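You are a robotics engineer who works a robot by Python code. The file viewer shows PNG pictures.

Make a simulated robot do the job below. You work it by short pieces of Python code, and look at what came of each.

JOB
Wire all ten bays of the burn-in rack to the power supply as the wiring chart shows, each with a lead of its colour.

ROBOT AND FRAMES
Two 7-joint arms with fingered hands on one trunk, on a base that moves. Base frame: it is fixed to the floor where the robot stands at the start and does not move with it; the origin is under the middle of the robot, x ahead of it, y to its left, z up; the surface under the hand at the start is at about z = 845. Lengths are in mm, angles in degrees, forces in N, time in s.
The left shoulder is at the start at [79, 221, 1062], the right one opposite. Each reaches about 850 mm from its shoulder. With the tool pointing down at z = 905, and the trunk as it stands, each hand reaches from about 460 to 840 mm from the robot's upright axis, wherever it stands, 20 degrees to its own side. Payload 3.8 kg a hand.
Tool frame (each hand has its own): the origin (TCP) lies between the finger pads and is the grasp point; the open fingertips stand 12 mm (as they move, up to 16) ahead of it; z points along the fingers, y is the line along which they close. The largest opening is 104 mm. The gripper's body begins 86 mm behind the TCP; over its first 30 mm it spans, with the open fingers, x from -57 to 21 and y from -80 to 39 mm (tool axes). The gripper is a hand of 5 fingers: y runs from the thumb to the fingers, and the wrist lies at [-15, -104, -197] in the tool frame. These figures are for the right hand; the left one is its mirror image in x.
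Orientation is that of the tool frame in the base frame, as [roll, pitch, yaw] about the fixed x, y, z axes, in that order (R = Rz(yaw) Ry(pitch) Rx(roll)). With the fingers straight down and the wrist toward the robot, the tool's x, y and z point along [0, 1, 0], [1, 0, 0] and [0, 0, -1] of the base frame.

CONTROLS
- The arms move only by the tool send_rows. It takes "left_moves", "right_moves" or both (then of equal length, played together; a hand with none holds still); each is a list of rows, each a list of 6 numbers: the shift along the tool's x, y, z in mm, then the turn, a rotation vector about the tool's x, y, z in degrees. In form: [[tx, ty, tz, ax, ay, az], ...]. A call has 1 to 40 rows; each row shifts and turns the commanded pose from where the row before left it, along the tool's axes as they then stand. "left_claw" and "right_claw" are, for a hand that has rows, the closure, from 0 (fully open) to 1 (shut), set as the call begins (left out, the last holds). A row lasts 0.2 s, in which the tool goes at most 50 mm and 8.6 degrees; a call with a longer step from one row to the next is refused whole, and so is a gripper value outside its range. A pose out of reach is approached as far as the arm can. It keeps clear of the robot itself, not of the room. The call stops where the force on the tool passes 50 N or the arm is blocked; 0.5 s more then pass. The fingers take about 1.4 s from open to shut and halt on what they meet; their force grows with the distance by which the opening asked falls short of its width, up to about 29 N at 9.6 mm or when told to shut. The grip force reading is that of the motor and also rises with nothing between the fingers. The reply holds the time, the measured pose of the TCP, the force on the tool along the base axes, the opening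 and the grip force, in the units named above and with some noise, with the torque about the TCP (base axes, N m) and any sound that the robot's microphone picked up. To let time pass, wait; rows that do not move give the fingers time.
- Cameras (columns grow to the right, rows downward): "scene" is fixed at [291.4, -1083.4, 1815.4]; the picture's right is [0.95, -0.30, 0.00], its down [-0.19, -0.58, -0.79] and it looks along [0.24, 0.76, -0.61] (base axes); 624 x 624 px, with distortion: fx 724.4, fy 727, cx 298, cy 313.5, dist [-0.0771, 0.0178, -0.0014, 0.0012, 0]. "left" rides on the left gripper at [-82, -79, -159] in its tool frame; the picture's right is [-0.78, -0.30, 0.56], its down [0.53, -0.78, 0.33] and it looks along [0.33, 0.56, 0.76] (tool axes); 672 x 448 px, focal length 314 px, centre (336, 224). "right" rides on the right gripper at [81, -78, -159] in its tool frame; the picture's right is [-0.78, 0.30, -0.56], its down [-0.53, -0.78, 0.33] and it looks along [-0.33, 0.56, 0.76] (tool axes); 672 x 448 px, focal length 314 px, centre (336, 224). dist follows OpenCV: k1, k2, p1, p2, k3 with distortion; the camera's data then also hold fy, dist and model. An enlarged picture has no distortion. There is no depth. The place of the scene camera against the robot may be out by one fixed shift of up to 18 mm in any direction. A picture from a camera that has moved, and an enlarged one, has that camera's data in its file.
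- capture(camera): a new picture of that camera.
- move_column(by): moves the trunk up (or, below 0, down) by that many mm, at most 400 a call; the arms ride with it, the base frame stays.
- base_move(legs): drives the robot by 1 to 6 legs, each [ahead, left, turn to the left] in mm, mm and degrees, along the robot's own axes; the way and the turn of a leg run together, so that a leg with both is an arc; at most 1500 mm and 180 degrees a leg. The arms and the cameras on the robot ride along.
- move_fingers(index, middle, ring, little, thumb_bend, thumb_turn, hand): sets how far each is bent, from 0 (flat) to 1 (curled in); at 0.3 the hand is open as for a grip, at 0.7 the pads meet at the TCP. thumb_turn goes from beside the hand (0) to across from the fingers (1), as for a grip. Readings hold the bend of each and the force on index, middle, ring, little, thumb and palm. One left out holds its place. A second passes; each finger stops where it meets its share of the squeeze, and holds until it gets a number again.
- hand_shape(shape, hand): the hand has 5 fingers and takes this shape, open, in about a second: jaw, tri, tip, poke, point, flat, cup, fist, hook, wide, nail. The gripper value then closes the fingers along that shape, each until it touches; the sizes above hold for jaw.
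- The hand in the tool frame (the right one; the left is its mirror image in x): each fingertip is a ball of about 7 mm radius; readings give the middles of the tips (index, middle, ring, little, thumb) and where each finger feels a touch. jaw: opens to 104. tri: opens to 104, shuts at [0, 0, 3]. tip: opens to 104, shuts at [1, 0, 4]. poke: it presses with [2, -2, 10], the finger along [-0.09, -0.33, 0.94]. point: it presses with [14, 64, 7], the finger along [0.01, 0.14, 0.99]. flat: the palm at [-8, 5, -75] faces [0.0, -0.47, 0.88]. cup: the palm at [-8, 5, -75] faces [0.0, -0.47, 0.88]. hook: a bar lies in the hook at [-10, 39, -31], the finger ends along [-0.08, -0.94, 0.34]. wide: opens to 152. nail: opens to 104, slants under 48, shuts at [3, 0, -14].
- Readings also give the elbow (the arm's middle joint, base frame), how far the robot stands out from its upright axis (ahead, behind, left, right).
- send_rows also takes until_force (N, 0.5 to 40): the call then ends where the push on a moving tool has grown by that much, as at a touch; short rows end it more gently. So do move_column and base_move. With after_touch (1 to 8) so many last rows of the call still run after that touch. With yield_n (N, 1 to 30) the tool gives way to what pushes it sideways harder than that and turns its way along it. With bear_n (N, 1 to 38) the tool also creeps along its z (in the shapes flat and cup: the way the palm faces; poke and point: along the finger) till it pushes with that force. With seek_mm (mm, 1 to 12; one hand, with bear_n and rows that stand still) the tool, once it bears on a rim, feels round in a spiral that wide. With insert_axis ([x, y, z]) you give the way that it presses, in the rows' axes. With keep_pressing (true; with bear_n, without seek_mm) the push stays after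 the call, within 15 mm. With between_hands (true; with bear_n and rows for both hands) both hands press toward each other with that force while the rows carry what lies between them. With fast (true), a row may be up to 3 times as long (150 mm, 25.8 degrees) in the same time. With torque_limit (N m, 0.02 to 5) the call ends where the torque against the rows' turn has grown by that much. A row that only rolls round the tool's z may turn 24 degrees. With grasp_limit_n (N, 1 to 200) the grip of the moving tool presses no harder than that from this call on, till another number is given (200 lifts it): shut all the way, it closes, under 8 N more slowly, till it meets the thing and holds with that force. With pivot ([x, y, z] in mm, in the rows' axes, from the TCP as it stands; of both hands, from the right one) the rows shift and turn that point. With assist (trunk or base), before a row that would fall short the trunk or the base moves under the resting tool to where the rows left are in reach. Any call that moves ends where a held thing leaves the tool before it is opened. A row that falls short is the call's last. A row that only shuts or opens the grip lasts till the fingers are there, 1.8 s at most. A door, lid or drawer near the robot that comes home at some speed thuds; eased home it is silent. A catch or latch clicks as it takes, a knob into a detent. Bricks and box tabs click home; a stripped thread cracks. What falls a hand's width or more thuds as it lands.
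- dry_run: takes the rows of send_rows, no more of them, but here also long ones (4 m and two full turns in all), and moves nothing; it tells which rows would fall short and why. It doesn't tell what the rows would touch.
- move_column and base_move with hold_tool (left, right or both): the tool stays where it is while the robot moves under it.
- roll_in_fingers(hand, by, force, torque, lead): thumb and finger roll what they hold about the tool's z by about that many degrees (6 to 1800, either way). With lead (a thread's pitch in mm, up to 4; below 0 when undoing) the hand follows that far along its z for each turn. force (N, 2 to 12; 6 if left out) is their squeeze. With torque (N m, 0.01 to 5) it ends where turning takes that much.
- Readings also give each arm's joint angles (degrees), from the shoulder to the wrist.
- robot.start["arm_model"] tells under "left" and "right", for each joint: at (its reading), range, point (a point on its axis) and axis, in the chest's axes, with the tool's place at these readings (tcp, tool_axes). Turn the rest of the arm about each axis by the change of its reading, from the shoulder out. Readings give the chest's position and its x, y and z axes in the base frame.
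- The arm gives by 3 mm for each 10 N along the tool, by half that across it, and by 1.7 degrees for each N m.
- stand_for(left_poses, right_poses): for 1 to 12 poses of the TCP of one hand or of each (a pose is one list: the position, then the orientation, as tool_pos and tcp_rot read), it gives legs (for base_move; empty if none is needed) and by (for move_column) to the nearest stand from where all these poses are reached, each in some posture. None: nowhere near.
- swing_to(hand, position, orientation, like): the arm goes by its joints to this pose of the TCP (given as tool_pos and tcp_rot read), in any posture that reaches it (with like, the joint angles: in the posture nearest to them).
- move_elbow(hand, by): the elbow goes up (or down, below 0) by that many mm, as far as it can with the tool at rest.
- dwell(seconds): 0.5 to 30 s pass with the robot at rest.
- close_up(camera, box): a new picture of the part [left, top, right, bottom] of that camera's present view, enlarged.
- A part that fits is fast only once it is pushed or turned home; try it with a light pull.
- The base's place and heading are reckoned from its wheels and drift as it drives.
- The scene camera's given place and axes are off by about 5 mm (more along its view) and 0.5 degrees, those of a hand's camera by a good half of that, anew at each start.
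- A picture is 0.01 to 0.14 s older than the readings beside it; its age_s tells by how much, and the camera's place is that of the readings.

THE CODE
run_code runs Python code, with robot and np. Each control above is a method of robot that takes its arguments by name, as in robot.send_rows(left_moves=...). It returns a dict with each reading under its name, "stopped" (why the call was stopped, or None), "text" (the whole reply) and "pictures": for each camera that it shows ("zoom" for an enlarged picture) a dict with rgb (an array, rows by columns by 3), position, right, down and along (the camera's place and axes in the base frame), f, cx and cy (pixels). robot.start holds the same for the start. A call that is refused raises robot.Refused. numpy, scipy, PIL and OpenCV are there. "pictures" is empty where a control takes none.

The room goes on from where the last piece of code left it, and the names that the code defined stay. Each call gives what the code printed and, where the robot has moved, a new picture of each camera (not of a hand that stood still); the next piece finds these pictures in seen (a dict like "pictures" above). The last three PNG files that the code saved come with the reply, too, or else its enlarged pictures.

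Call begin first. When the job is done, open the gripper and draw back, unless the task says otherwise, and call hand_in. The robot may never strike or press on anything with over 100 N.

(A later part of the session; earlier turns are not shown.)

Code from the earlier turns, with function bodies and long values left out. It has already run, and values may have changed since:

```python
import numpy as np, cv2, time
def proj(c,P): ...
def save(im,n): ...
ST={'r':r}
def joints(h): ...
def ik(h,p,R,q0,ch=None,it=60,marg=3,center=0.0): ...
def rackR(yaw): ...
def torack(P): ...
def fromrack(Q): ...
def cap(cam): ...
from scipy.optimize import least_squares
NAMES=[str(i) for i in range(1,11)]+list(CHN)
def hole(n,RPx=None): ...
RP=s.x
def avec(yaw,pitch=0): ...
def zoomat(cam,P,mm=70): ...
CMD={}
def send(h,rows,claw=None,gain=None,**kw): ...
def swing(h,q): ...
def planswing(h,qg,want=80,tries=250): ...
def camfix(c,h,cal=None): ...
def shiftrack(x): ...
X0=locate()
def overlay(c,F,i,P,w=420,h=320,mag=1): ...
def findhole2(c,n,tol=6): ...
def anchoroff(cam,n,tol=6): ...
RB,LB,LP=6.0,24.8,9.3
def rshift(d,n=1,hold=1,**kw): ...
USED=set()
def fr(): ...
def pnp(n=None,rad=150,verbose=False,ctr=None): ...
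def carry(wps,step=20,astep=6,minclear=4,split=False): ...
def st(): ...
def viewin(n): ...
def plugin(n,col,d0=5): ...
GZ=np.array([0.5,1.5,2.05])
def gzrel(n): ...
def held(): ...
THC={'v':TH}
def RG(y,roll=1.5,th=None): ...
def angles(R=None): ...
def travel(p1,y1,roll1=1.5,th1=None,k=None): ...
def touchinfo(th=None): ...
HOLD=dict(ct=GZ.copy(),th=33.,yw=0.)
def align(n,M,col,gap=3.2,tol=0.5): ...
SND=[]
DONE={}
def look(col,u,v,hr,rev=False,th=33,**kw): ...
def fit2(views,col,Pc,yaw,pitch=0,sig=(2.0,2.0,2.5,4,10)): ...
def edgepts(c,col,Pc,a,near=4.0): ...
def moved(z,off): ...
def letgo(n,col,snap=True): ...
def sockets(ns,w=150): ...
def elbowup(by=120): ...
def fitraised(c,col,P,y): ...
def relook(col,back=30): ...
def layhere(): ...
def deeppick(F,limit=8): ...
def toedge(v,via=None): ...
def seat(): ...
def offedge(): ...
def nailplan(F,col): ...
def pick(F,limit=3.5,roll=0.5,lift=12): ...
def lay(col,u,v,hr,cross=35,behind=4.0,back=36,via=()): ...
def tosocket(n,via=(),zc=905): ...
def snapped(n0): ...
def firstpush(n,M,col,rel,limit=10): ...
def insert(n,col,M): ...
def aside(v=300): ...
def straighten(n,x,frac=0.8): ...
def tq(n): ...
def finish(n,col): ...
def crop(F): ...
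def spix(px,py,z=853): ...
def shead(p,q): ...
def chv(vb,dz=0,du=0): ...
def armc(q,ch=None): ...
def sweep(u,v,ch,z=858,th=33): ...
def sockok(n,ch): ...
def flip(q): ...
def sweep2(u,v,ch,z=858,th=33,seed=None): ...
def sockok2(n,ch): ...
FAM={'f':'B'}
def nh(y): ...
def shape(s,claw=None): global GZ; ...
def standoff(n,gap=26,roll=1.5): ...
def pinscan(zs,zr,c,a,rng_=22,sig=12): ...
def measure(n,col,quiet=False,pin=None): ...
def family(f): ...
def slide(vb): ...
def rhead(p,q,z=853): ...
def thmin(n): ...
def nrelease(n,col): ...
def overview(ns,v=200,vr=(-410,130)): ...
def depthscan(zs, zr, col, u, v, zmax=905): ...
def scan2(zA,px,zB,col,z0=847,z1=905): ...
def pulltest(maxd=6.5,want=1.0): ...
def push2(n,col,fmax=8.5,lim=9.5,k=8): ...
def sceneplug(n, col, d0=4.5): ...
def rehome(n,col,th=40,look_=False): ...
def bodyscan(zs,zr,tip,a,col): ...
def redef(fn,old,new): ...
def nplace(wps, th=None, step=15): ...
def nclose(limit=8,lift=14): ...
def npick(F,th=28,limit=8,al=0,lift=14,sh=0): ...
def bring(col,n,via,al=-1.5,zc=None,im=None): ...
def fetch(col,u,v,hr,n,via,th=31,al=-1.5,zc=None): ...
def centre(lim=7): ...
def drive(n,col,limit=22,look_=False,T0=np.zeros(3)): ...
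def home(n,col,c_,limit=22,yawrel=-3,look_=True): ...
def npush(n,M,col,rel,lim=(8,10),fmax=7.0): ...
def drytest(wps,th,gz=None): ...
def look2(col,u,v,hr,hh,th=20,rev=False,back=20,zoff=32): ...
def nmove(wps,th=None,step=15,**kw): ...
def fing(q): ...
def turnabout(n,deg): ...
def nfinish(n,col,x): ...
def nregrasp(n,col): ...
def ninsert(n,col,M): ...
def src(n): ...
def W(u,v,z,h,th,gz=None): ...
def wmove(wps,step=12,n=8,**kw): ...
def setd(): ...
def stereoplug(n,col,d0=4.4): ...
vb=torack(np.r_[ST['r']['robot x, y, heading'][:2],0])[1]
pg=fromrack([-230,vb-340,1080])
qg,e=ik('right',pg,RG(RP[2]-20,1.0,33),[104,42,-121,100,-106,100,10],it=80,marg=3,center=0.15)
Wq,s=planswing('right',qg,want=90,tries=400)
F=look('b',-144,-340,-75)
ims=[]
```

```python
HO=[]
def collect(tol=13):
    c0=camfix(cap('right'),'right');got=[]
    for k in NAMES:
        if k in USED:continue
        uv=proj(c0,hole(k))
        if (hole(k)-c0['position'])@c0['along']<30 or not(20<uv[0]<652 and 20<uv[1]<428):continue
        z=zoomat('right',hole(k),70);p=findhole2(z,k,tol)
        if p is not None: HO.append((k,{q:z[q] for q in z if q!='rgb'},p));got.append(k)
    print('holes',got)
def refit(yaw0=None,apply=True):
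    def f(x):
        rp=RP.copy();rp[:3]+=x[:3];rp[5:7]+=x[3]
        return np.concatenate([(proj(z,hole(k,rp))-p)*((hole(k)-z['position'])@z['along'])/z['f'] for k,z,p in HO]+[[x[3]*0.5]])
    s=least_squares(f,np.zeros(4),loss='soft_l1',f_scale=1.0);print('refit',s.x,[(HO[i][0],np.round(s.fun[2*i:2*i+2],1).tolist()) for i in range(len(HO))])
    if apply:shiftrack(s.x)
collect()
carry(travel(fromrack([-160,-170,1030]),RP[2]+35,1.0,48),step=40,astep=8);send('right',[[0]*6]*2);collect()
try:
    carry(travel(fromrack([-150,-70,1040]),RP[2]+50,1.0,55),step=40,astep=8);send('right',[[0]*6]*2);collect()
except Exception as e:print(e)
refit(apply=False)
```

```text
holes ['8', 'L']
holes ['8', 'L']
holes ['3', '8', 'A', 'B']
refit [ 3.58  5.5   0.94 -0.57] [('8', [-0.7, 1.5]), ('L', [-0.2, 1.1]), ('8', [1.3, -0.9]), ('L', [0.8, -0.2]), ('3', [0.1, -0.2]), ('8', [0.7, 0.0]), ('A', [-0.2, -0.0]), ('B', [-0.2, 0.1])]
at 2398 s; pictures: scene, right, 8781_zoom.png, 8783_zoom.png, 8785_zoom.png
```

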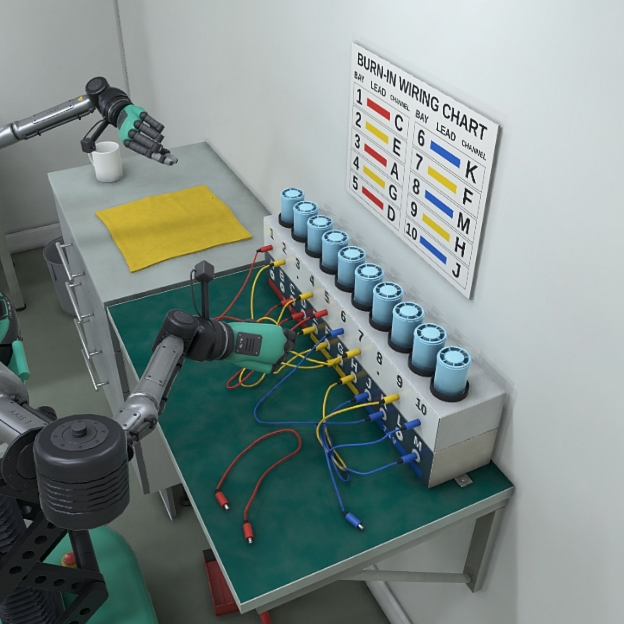

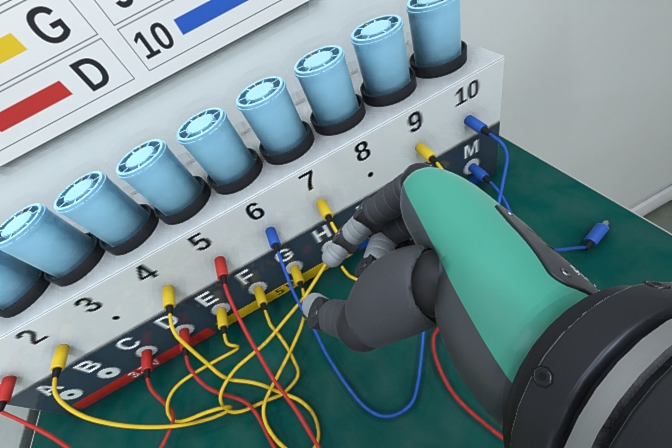

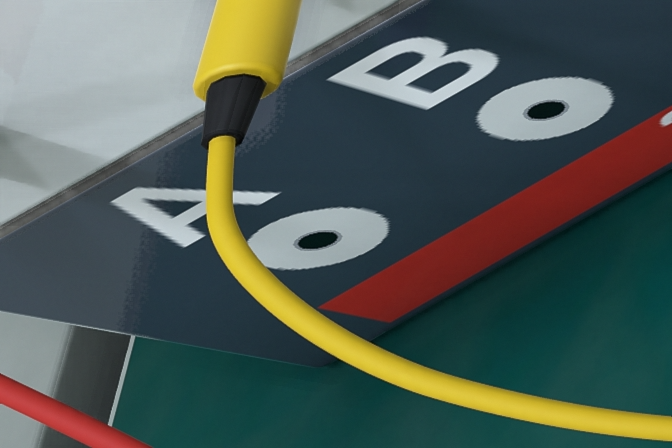

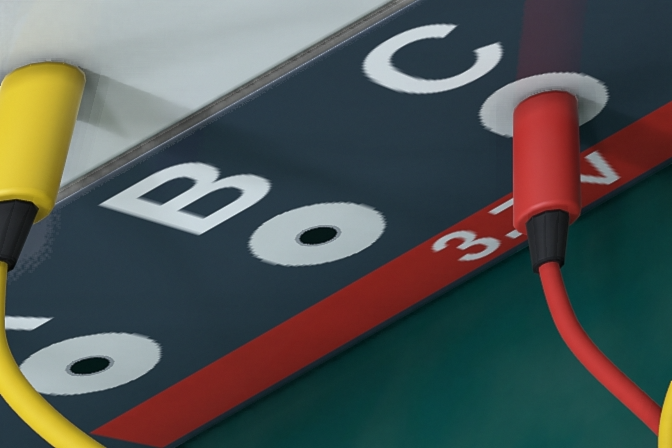

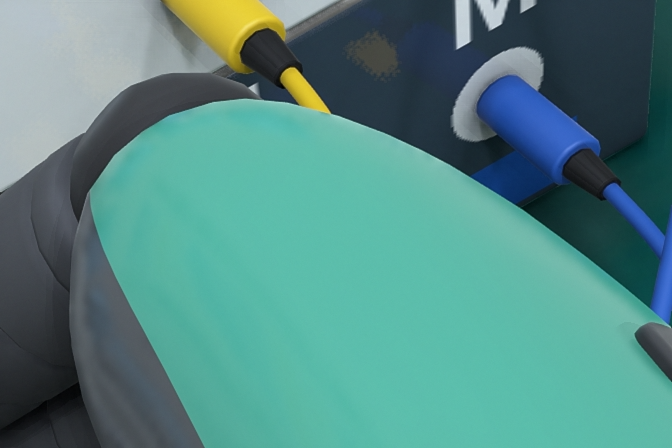

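```python
refit()
def stereoplug(n,col,d0=4.4,verbose=False):
    K=pnp(None,150,verbose,hole(n));a=avec(RP[2]);Pc=hole(n)-a*(LP+LB/2-d0)
    zr=zoomat('right',Pc+a*4,50);zr=K['app'](zr) if K else zr
    free=sorted([k for k in NAMES if k not in USED and k!=n],key=lambda k:np.linalg.norm(hole(k)-hole(n)));o2=None
    for k in free[:2]:
        o2=anchoroff('scene',k)
        if o2 is not None:break
    zs=moved(zoomat('scene',Pc,60),o2)
    Ff=fit2([zr,zs],col,Pc,RP[2],0,(2,2,2,6,6))
    print('centre',torack(Ff['c'])-torack(hole(n)),'tip',torack(Ff['tip'])-torack(hole(n)),'yaw',round(Ff['yaw']-RP[2],1),'pitch',round(Ff['pitch'],1),Ff['n'],o2 is not None,K and K['ks'])
    return Ff,np.hstack([overlay(zr,Ff,0,Pc+a*4,440,300),overlay(zs,Ff,1,Pc+a*3,440,300,1.8)])
def home(n,col,c_,limit=22,yawrel=-3,look_=True):
    cr=torack(c_)-torack(hole(n));tg=np.array([cr[0]-4.5,0.4*cr[1],0.4*cr[2]-0.3])
    for i in range(3):
        g=gzrel(n)
        if abs(g[0]-tg[0])<1.5 and np.hypot(*(g-tg)[1:])<1.0:break
        rshift((tg-g)*(0.95 if i==0 else 0.5),hold=1)
    T0=tq(n);m=centre()
    if m is None: save(viewin(n),'a.png');raise RuntimeError('nothing in the fingers')
    rshift([1.5,0,0],n=1,hold=2,grasp_limit_n=10)
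    for i in range(3):
        Ff,im=stereoplug(n,col,4.5);save(im,'b.png');yw=Ff['yaw']-RP[2];pt=Ff['pitch']
        if Ff['n'][1]<8 or (abs(yw)<1.2 and abs(pt)<1.2):break
        rshift([0,float(np.clip(np.radians(yw)*22*0.7,-1.5,1.5)),float(np.clip(np.radians(pt)*22*0.8,-1.8,1.8))],hold=2)
    drive(n,col,limit,look_,T0*0.5)
carry(travel(fromrack([-170,-250,1000]),RP[2]-10,1.0,33),step=40,astep=8)
F=look('b',-143,-340,-73);save(crop(F),'a.png')
shape('nail');npick(F,th=31,limit=8,al=-1.5);print(touchinfo())
assert touchinfo()[:2].mean()<2.8
M=bring('b','8',[(-165,-300,925),(-150,-200,978)],-1.5,None,crop(F))
```

```text
refit [ 3.58  5.5   0.94 -0.57] [('8', [-0.7, 1.5]), ('L', [-0.2, 1.1]), ('8', [1.3, -0.9]), ('L', [0.8, -0.2]), ('3', [0.1, -0.2]), ('8', [0.7, 0.0]), ('A', [-0.2, -0.0]), ('B', [-0.2, 0.1])]
look [-146.94 -343.71  853.  ] hand heading -73.2 inl 0.89
nails: along 0 open 20 shift 0 clear 20 between 0 raised 0.0
down 853.6 [2.1, 0.0, 0.1, 0.0, 0.1, 0.0] [ 0.07 -0.12  2.58] [[-3.0, 21.6, -8.1], None, None, None, None]
[ 0.03 -0.1  -0.31] [-1.2  1.3 24.1] [3.3, 0.0, 0.0, 0.0, 3.4, 0.0] 6.1 [2.6, 9.9, -12.2] [2.0, -14.2, -14.9] None
[-1.2  1.3 24.1]
[0.   0.26 0.16] [ 1.6  1.6 21.3] [4.7, 0.1, 0.1, 0.1, 4.7, 0.0] 6.0 [3.7, 8.6, -13.8] [2.5, -12.7, -15.1] None
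8 tip rel [-24.28   3.98   4.31] yaw 8.2 pitch 9.7 n [39.6  1.6] pin (np.float64(0.39), np.float64(10.5), 0, False) pnp ['8', 'L'] scene True hold [  1.8    0.72 -13.05] 18.8 10.7
[ 106.9   30.2 -118.1   82.2 -119.    85.6  -21.6] [ 5.1 28.9  1.5]
at 2419 s; pictures: scene, right, a.png
```

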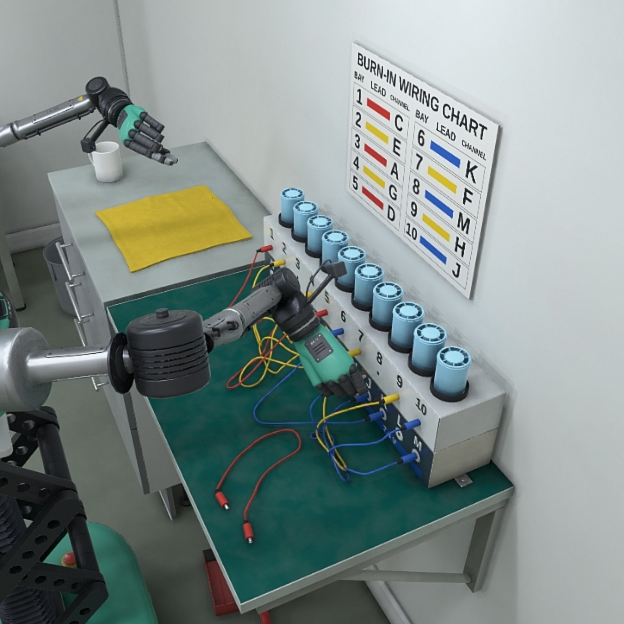

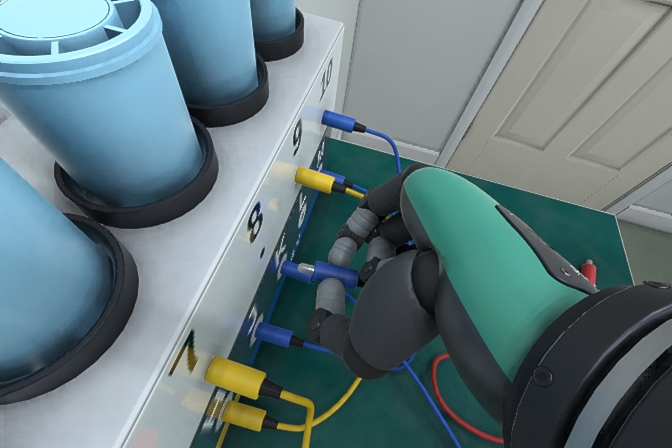

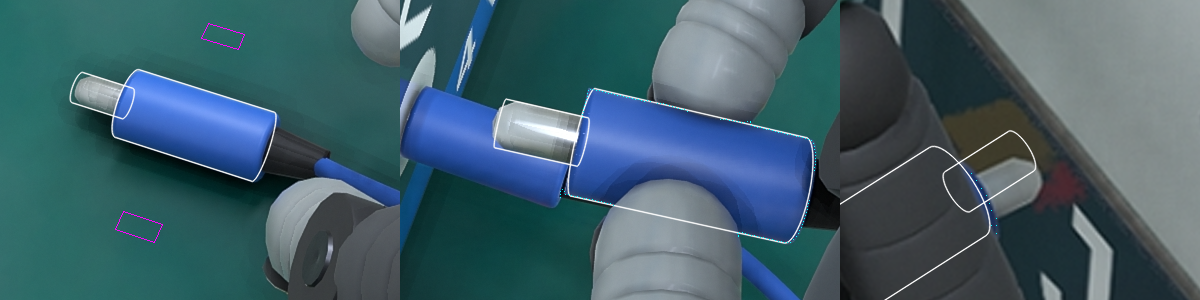

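```python
rshift([-3,-16,0],n=2,hold=2);HOLD.update(ct=np.array([2.5,0.3,-12.3]),th=27,yw=4)
M=measure('8','b');save(M['im'],'a.png')
```

```text
8 tip rel [-27.62 -13.13   2.34] yaw 5.5 pitch 3.4 n [44.4  3.5] pin (np.float64(0.64), np.float64(6.0), 0, True) pnp ['8', 'L'] scene True hold [  2.12   0.38 -13.62] 25.2 8.0
at 2420 s; pictures: scene, right, a.png
```

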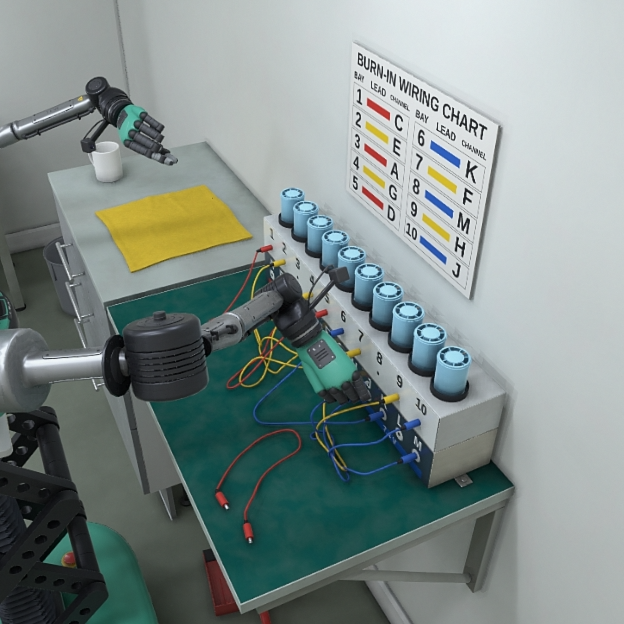

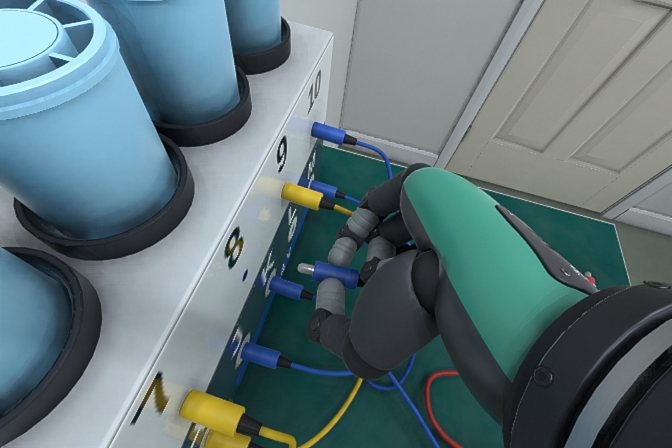

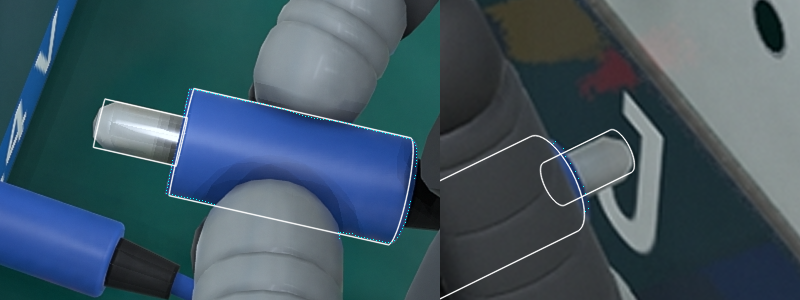

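```python
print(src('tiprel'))
rel=align('8',M,'b');print(angles(),touchinfo());save(viewin('8'),'a.png')
```

```text
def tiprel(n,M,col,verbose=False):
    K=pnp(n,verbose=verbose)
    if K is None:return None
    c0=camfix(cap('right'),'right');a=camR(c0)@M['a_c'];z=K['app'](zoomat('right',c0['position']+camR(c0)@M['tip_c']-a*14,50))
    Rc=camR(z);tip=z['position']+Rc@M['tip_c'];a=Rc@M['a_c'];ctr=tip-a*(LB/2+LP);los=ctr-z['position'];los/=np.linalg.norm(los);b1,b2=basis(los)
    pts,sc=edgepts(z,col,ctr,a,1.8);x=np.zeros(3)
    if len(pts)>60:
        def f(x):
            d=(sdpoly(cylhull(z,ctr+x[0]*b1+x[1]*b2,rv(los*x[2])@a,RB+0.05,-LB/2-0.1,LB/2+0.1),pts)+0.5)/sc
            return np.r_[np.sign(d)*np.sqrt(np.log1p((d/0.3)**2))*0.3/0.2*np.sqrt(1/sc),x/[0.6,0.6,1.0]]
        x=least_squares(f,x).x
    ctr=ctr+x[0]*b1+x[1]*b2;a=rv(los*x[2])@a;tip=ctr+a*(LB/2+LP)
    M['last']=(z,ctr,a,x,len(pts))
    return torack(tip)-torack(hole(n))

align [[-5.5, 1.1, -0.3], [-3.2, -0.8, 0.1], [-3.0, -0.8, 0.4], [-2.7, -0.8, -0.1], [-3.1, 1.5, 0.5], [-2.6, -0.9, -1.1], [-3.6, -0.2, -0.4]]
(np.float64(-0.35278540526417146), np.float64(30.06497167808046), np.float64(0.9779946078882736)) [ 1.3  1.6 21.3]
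at 2425 s; pictures: scene, right, a.png
```

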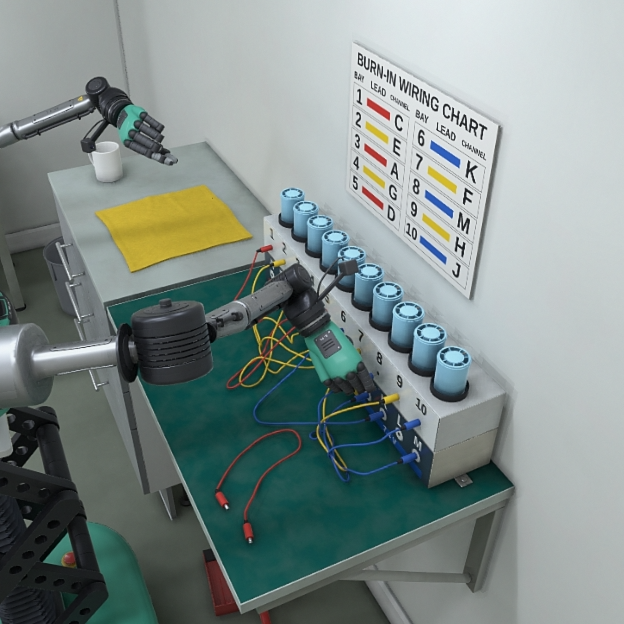

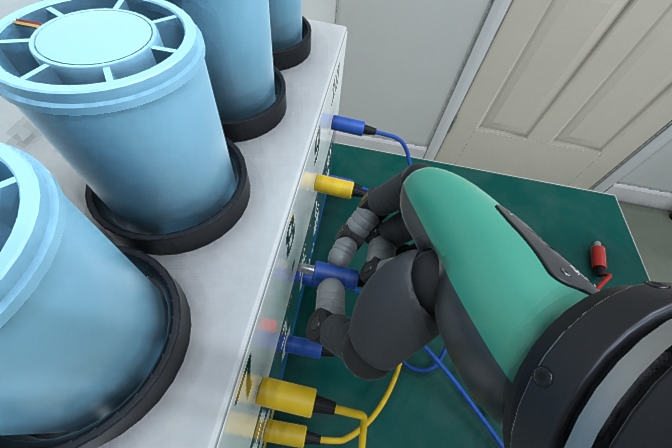

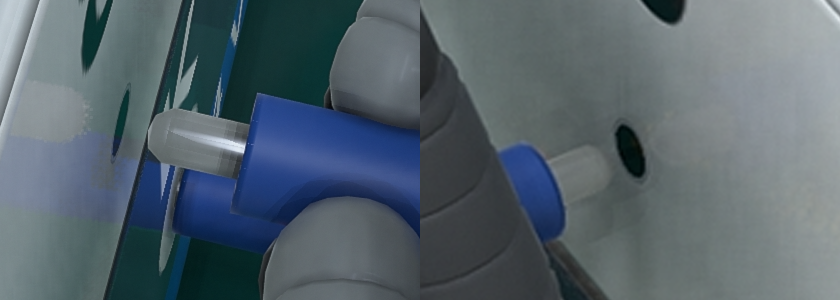

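```python
n0=len(SND);SKIP={'L'}
x,im,c_=npush('8',M,'b',rel);print(held())
ok,lg=pulltest(maxd=5.5,want=1.0);print('pull test',ok,lg);save(np.hstack([im,viewin('8')]),'a.png')
```

```text
pitch 4.9 turned 9.9 lifted 0.0
   ([-2.1, -0.1, -0.1], [1.1, 1.2, 21.8], [-19.7, 1.9, -1.7])
   ([-1.7, 0.1, -0.4], [1.1, 0.9, 21.8], [-19.3, -0.7, 2.8])
   ([-3.5, -0.1, 0.4], [1.3, 2.2, 21.8], [-18.2, 0.8, 3.5])
   ([-5.0, 0.4, 0.7], [1.7, 1.6, 21.5], [-17.9, 0.7, 3.7])
   ([-7.2, 0.2, 0.2], [0.0, 0.6, 20.2], [-16.0, 1.2, 2.4])
depth [ 2.62  1.26 -7.65]
True
pull test False [-4.1, -3.4, -2.2, -0.5, 0.9, 0.8, 0.8]
at 2438 s; pictures: scene, right, a.png
```

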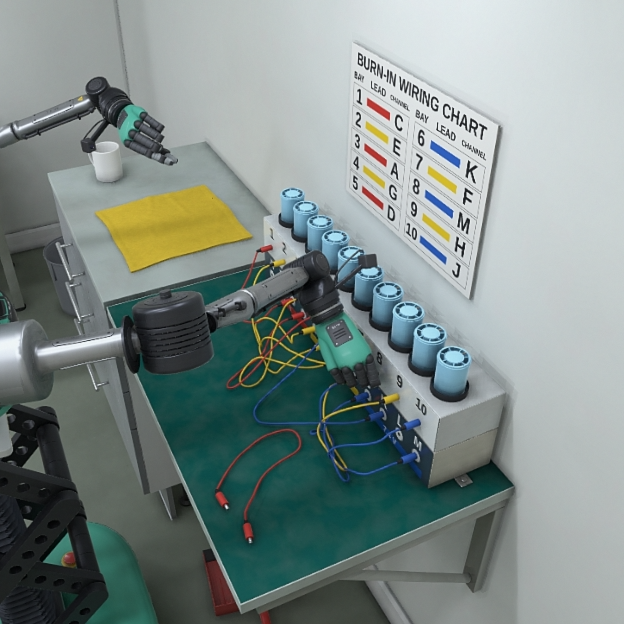

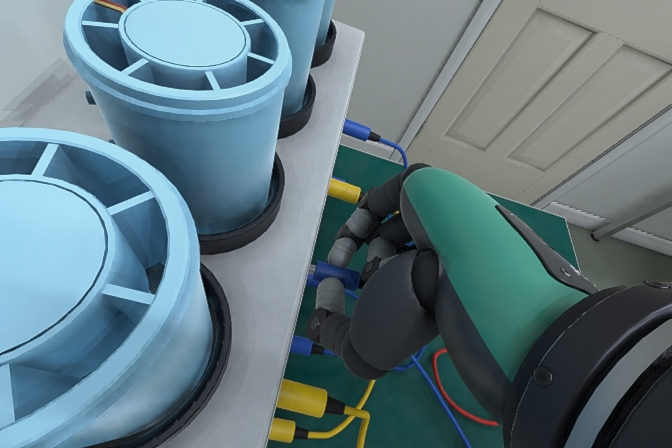

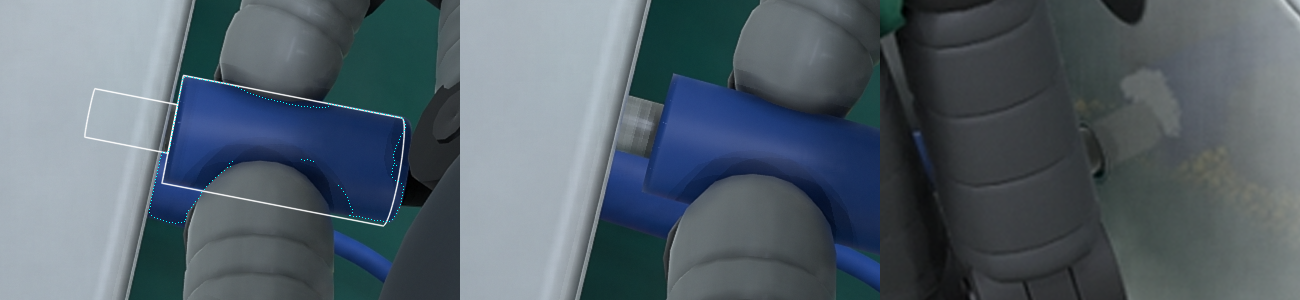

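```python
rshift([3.5,0,0],n=2,hold=2);print(fr(),touchinfo())
turnabout('8',-3);send('right',[[0]*6]*2);print(fr(),angles())
for i in range(6):
    f=fr()
    if f[0]<-9 or not held() or touchinfo()[:2].mean()>4.5 or snapped(n0):break
    T=tq('8');rshift([1.3,np.clip(0.25*f[1],-0.6,0.6),0.1+np.clip(0.25*f[2],-0.5,0.5)],hold=2,grasp_limit_n=10)
    print(np.round(fr(),1),touchinfo(),tq('8'),np.round(torack(CMD['right'][0]+CMD['right'][1]@GZ)-torack(hole('8')),1))
x,im,c_=plugin('8','b',4);print(x);save(np.hstack([im,viewin('8')]),'a.png')
```

```text
[-2.76  0.56  0.33] [ 0.8  1.3 21.2]
[-0.95  0.05  0.4 ] (np.float64(-0.3704297593230592), np.float64(23.21075447648613), np.float64(0.14418315716900595))
[-2.3 -0.5 -0.2] [-0.3  1.7 20.4] [32. -4. 16.] [-18.9   1.4   2.9]
[-3.9  0.   0.6] [ 2.   2.3 18.5] [17. 29. 55.] [-17.7   1.1   3.1]
[-6.8  0.1  0.2] [ 2.1  1.9 19.7] [ -0. -19.  -2.] [-16.5   1.2   3.5]
[-7.8  0.7 -0.4] [ 2.7  2.  19.7] [ 30.   6. -12.] [-15.6   0.9   3.8]
[-9.3  1.1 -0.6] [ 2.1  1.3 19.2] [-20.  -1.  11.] [-14.9   1.1   3.9]
[ 2.25  6.09 -1.8 ]
at 2445 s; pictures: scene, right, a.png
```

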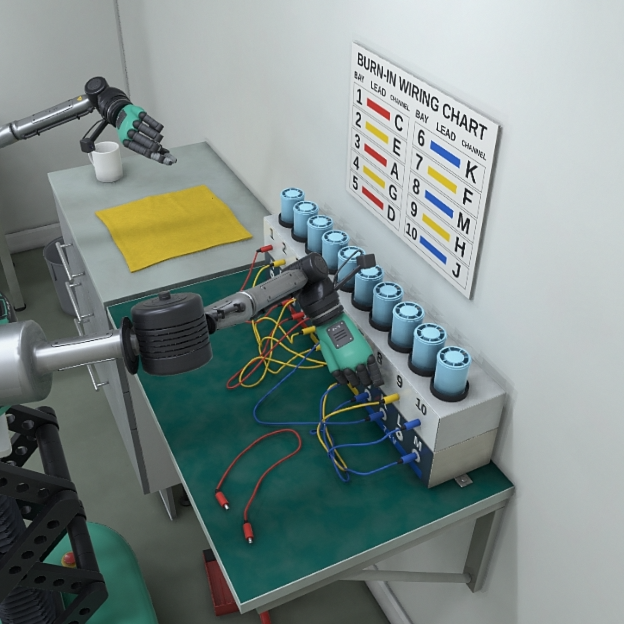

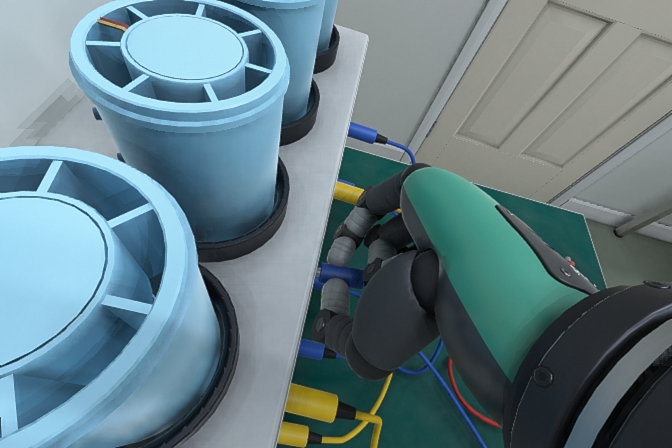

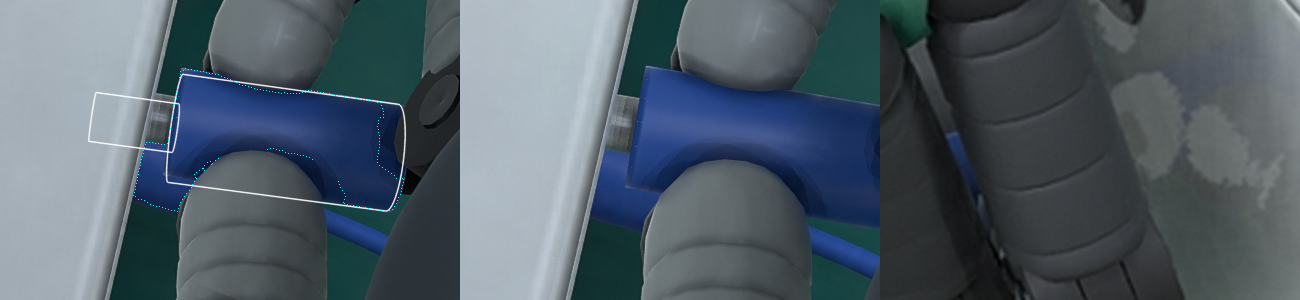

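```python
for i in range(2):
    rshift([0,1.0,-0.5],hold=2);print(np.round(fr(),1),touchinfo(),tq('8'))
x,im,c_=plugin('8','b',4);print(x);v1=viewin('8')
ok,lg=pulltest(maxd=6.5,want=1.3);print('pull test',ok,lg);save(np.hstack([im,v1]),'a.png')
```

```text
[-7.9 -1.2  0.8] [ 2.8  0.7 21. ] [-18.   2.  -5.]
[-7.9 -1.4  0.8] [ 2.1  1.5 21.8] [ -3. -21.   9.]
[ 5.6   3.95 -5.77]
pull test True [-3.9, -2.7, -0.8, -1.1, 0.5, 2.2]
at 2452 s; pictures: scene, a.png
```

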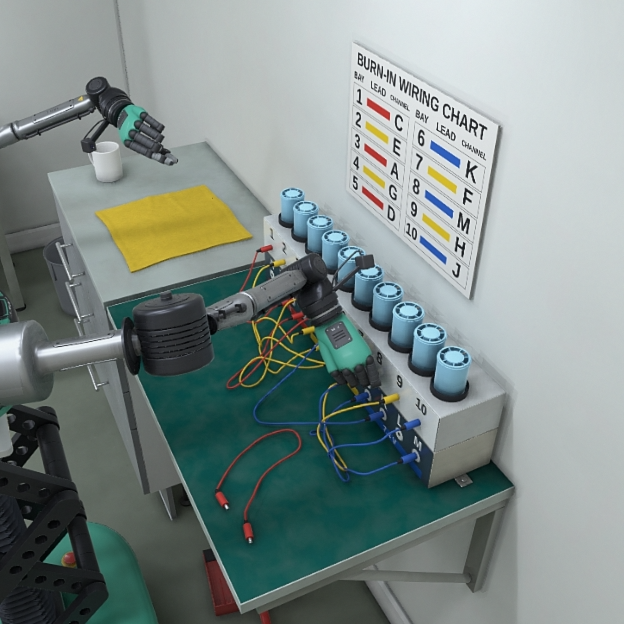

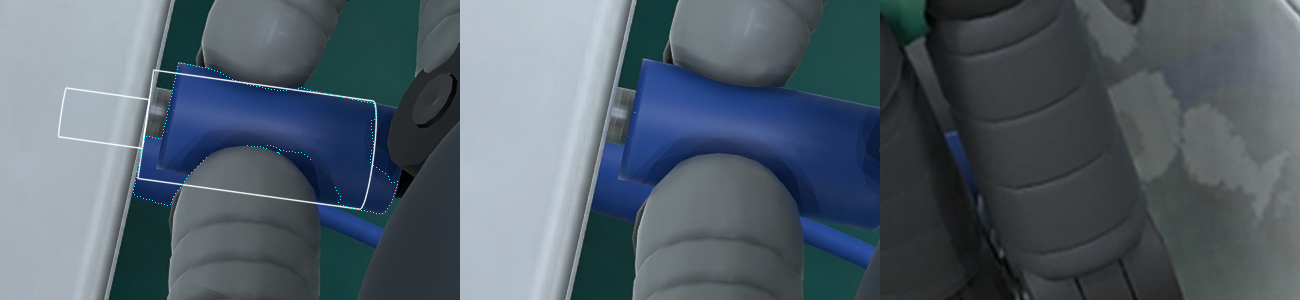

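```python
rshift([4.0,-0.6,0.3],n=2,hold=2);print(fr());rshift([-1.5,0,0],hold=1)
USED.add('8');send('right',[[0]*6]*2,claw=1.0,grasp_limit_n=3);send('right',[[0]*6]*3,claw=0.80)
rshift([-10,0,12],n=1,hold=0);rshift([-25,0,16],n=1,hold=0);rshift([-15,0,12],n=1,hold=1);print(sceneplug('8','b'))
shape('tip',0.82);THC['v']=40;Rg=RG(RP[2]-3,1.5,40);H=hole('8');Rr=rackR(RP[2])
carry([(H+Rr@np.array([-50,0,22])-Rg@GZ,Rg)],minclear=0);send('right',[[0]*6]);SKIP=set()
Ff,im=stereoplug('8','b',4,True);save(im,'a.png')
```

```text
[-3.07 -0.86  0.23]
0.9451029320024953
pnp ['L'] [ 0.24  0.63 -0.23  0.06 -0.01  0.03] res 0.02
centre [-18.05   1.07   1.08] tip [ 3.59 -0.44  0.25] yaw -4.0 pitch -2.2 [26.9 34.7] True ['L']
at 2464 s; pictures: scene, right, a.png
```

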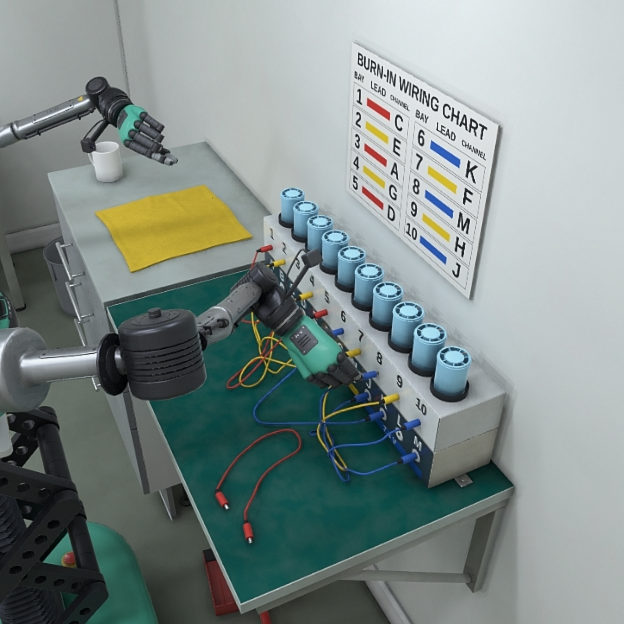

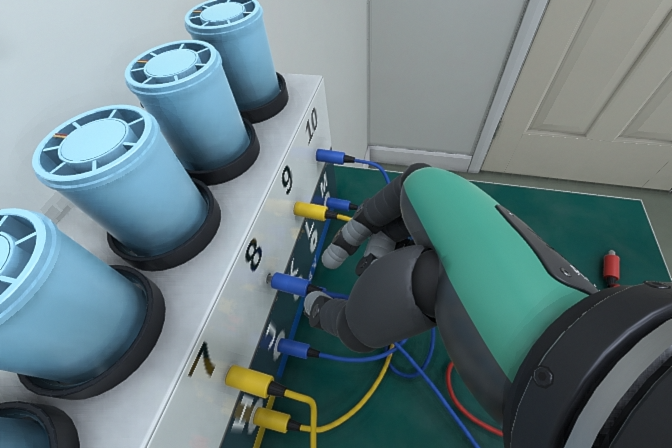

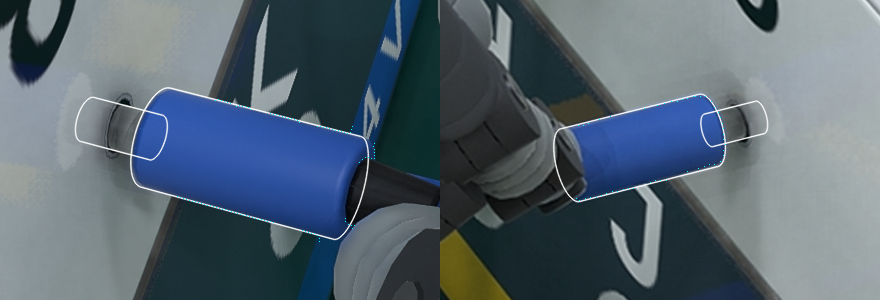

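```python
n='8';carry([(H+Rr@np.array([-28,1,14])-Rg@GZ,Rg),(H+Rr@np.array([-22.5,1.2,1.2])-Rg@GZ,Rg)],minclear=0);send('right',[[0]*6])
g=gzrel(n);print(g);tg=np.array([-22.5,1.0,0.8]);d=np.clip(tg-g,-2,2)*0.6;rshift(d,hold=1)
T0=tq(n);m=centre();print(m,gzrel(n),fr())
rshift([1.5,-1.1,-0.7],n=2,hold=2,grasp_limit_n=10);st()
Ff,im=stereoplug(n,'b',4);save(im,'a.png')
```

```text
[-19.21   0.47   0.83]
   touch [ 0.9  0.1 22.3]
0.4833333333333333 [-19.24   2.85   0.88] [ 1.13 -1.37 -0.2 ]
[ 0.68  0.1  -0.35] [ 0.1  0.4 22.3] [7.5, 0.0, 0.0, 0.0, 7.6, 0.0] 10.7 [0.6, 11.0, 3.7] [-0.4, -11.3, 2.2] None
centre [-18.48  -0.57   1.07] tip [ 3.16 -0.84  2.6 ] yaw -0.7 pitch 4.0 [26.9 14.8] True None
at 2470 s; pictures: scene, right, a.png
```

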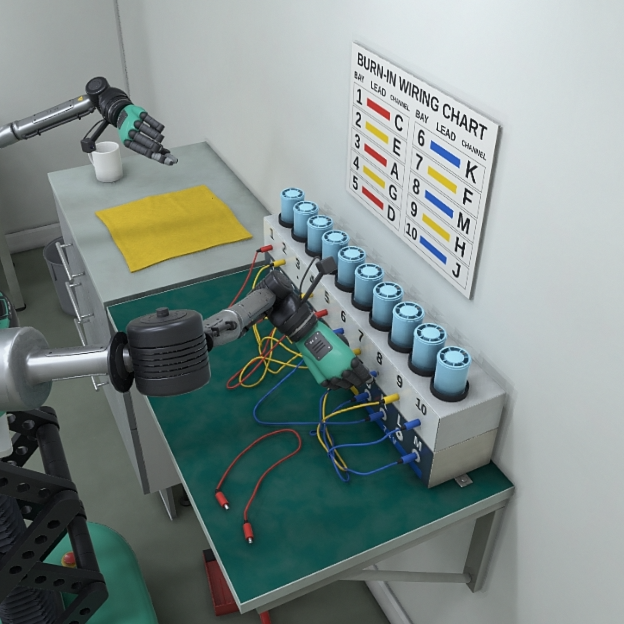

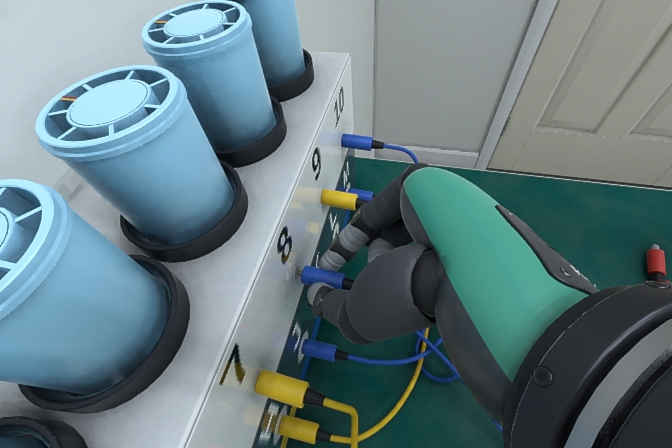

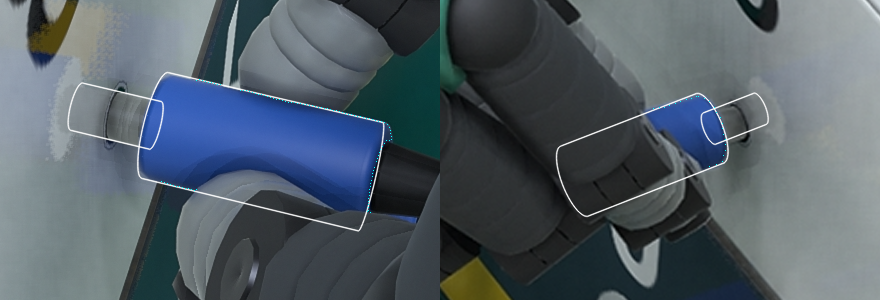

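```python
rshift([0,0,0.3],hold=0);drive('8','b',look_=True,T0=T0*0.5);print(DONE['8'])
save(sockets(['7','8','9','10']),'a.png')
```

```text
regrip [ 1.2  1.7 20.3] snap False max -16.3
    ([-5.6, -1.9, 0.5], [-27.0, -21.0], 3.9, [0.7, 0.6, 20.2])
    ([-8.6, -2.5, 0.5], [8.0, -20.0], 3.2, [1.2, 1.0, 19.3])
    ([-10.7, -3.4, 1.3], [-11.0, -8.0], 4.7, [0.4, -0.5, 19.0])
    ([-13.0, -2.5, 1.7], [52.0, -4.0], 6.3, [0.2, -1.0, 18.8])
    ([-13.2, -3.3, 1.5], [-17.0, -25.0], 7.1, [1.0, -0.1, 18.8])
    ([-14.6, -2.8, 2.1], [69.0, -49.0], 6.4, [0.6, 0.4, 17.8])
    ([-16.0, -4.0, 0.6], [1.0, -8.0], 5.9, [0.7, 0.7, 18.6])
    ([-15.8, -3.6, 0.4], [-12.0, -27.0], 5.9, [0.9, 0.5, 18.6])
    ([-16.3, -4.1, 0.8], [-18.0, -39.0], 6.9, [1.2, 1.6, 18.9])
    ([-14.6, -4.4, 3.2], [-31.0, -36.0], 9.4, [1.4, 0.6, 17.3])
    ([-14.1, -5.4, 2.6], [3.0, -61.0], 9.1, [2.1, 1.2, 17.0])
    ([-15.2, -6.3, 2.6], [8.0, -33.0], 8.6, [1.9, 0.1, 18.1])
    ([-12.6, -5.5, 7.6], [79.0, -96.0], -1.0, [4.7, 9.1, 9.4])
Traceback (most recent call last):
  File "code266", line 1, in <module>
    rshift([0,0,0.3],hold=0);drive('8','b',look_=True,T0=T0*0.5);print(DONE['8'])
                             ~~~~~^^^^^^^^^^^^^^^^^^^^^^^^^^^^^^
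  File "code176", line 21, in drive
    if not snapped(n0): save(viewin(n),'a.png');raise RuntimeError('no snap')
                                                ^^^^^^^^^^^^^^^^^^^^^^^^^^^^^
RuntimeError: no snap
at 2481 s; pictures: scene, right, left, a.png
```

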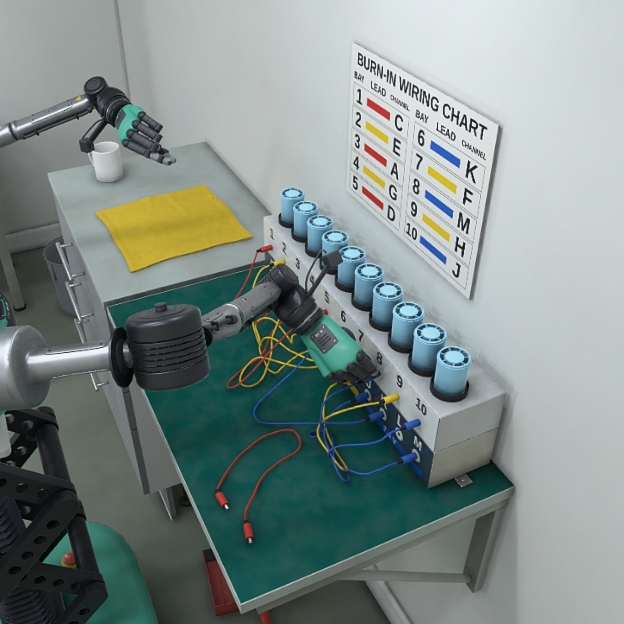

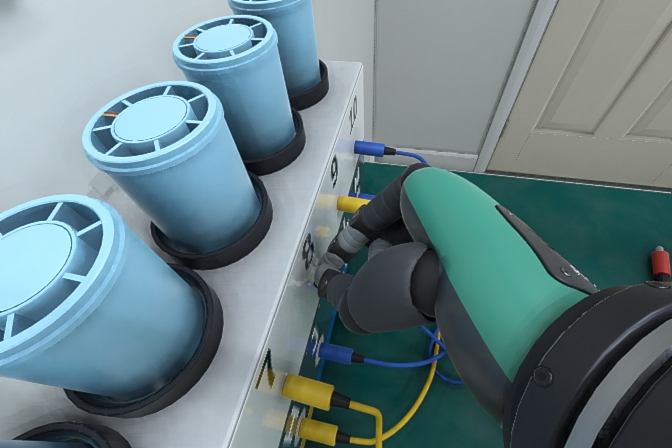

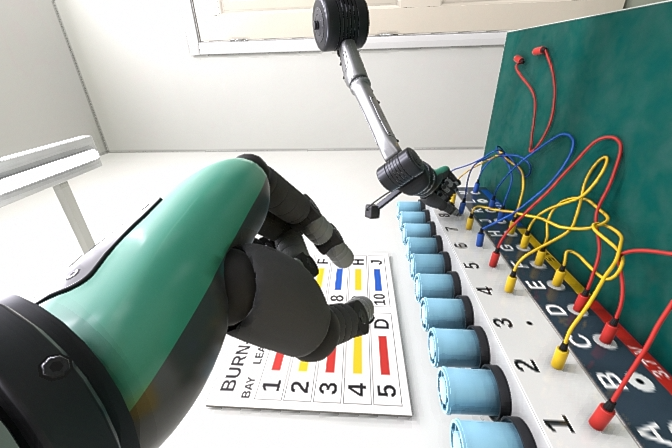

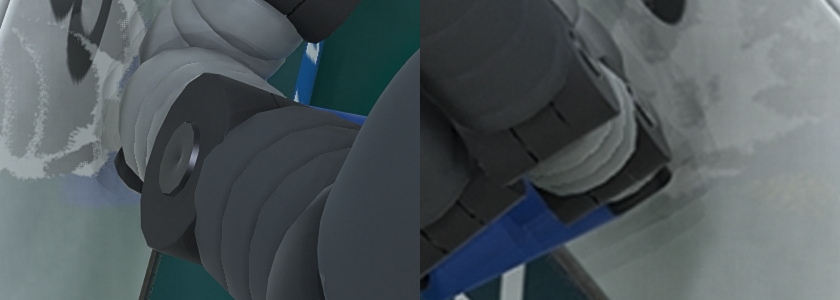

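```python
rshift([-4,-1.5,3],n=2,hold=1,grasp_limit_n=4);st()
rshift([-3,-0.5,3.5],n=1,hold=1);st()
send('right',[[0]*6]*2,claw=0.82,grasp_limit_n=4);rshift([-14,0,3],n=2,hold=1);rshift([-22,0,6],n=2,hold=2);st()
Ff,im=stereoplug('8','b',4.5,True);save(im,'a.png');print(gzrel('8'),torack(CMD['right'][0]+CMD['right'][1]@GZ)-torack(hole('8')))
```

```text
[-4.84 -4.03  2.5 ] [ 5.6  2.1 11.1] [8.5, 0.0, 0.0, 0.1, 1.2, 0.0] 5.9 [1.3, 8.5, 3.2] [-0.5, -2.6, 1.2] None
[-0.15 -1.19  1.5 ] None [2.3, 0.0, 0.0, 0.1, 0.1, 0.1] 4.7 [0.5, 8.0, 2.4] [0.7, -5.0, 1.7] stopped in row 2 (right hand): the held thing left the tool; the commanded pose is now the measured one
[ 0.07  0.04 -0.01] None [0.0, 0.1, 0.1, 0.0, 0.0, 0.0] 18.9 [0.7, 16.0, 4.5] [-0.3, -16.5, 3.0] None
pnp ['L'] [ 0.14  0.77 -0.34  0.07 -0.    0.03] res 0.03
centre [-17.21   0.06  -1.  ] tip [ 4.41 -0.46  0.78] yaw -1.4 pitch 4.7 [24.  36.8] True ['L']
[-43.46   3.77  19.29] [-47.57   3.03  19.73]
at 2487 s; pictures: scene, right, left, a.png
```

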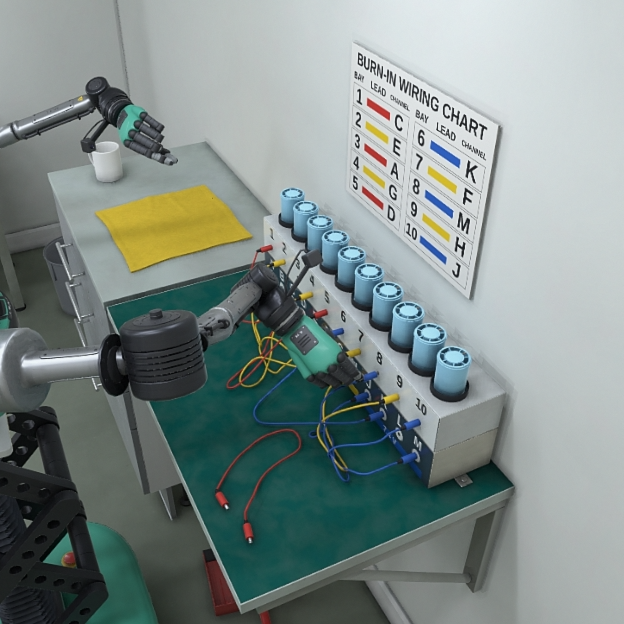

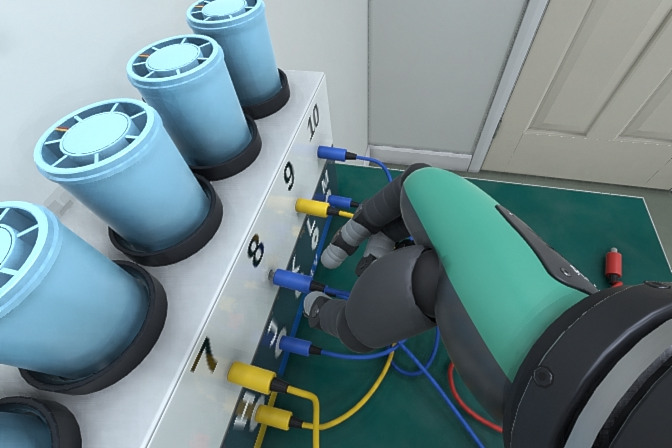

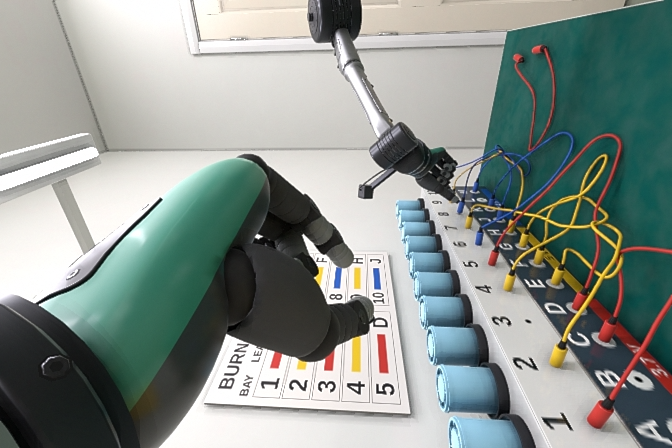

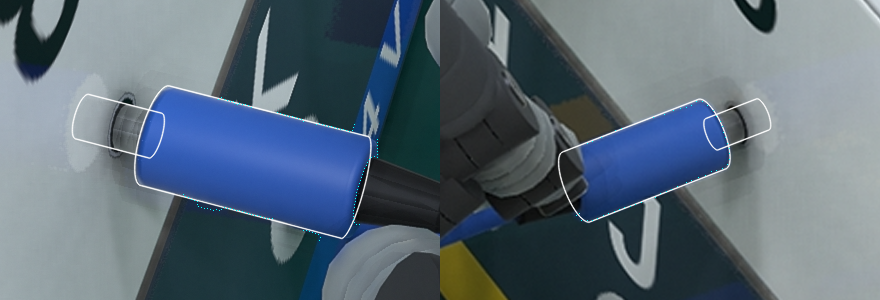

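```python
def cmdrel(n): return torack(CMD['right'][0]+CMD['right'][1]@GZ)-torack(hole(n))
def drive(n,col,limit=22,look_=False,T0=np.zeros(3)):
    send('right',[[0]*6]*4,claw=1.0,grasp_limit_n=limit);t=touchinfo();n0=len(SND);log=[(np.round(fr(),1).tolist(),np.round(cmdrel(n),1).tolist())]
    for i in range(12):
        T=tq(n)-T0*0.5;f=fr();d=3.5 if i==0 and f[0]>-2 else 1.8 if f[0]>-12 else 0.7
        if np.hypot(f[1],f[2])>2.2:d*=0.3
        dv=np.clip(0.3*f[1],-1.2,1.2) if abs(f[1])>0.7 else 0;dz=np.clip(0.3*f[2],-0.8,0.8) if abs(f[2])>0.8 else 0
        dv+=np.clip(-T[2]/20*0.2,-0.8,0.8) if abs(T[2])>40 else 0;dz+=np.clip(T[1]/20*0.2,-0.8,0.8) if abs(T[1])>50 else 0
        r=rshift([d,dv,dz],n=2 if i==0 else 1,hold=2);tp=r['right_fingertips'];ti=touchinfo()
        log.append((np.round(fr(),1).tolist(),tq(n).tolist()[1:],round(tp[0][0]-tp[4][0],1),np.array(ti).tolist(),np.round(cmdrel(n),1).tolist()))
        if snapped(n0) or r['stopped'] or fr()[0]<-17.5 or not held() or ti is None or abs(ti[:2].mean())>2.6 or tp[0][0]-tp[4][0]>6:break
    print('regrip',t,'snap',snapped(n0),'max',min(l[0][0] for l in log))
    if look_ or not snapped(n0):
        for l in log:print('   ',l)
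    if not snapped(n0): save(viewin(n),'a.png');raise RuntimeError('no snap')
    letgo(n,col)
n='8';c=cmdrel(n);tg=np.array([-26.5,-0.6,-1.2]);rshift(tg-c+[0,0,10],n=2,hold=0);rshift([0,0,-10],n=1,hold=2);print(gzrel(n),cmdrel(n))
T0=tq(n);m=centre();print(m,gzrel(n),fr())
rshift([1.5,float(np.clip(0.4*fr()[1],-0.8,0.8))-0.3,1.8-0.6*m],n=2,hold=2,grasp_limit_n=10);st()
Ff,im=stereoplug(n,'b',4.5);save(im,'a.png')
```

```text
[-22.12  -0.28  -3.  ] [-26.13  -0.69  -1.41]
   touch [-0.9 -1.4 22.6]
   touch [ 0.4  0.7 21.7]
0.5499999999999999 [-22.1   -1.14  -0.91] [-0.23 -0.66 -0.17]
[-1.63 -0.08 -0.68] [ 2.1  1.1 22.7] [8.8, 0.0, 0.0, 0.0, 8.8, 0.1] 5.8 [1.2, 10.1, 2.9] [0.1, -12.6, 3.3] None
centre [-17.34  -0.49  -0.04] tip [ 4.36 -0.31  0.32] yaw 0.5 pitch 0.9 [23.7 19.7] True ['L']
at 2497 s; pictures: scene, right, a.png
```

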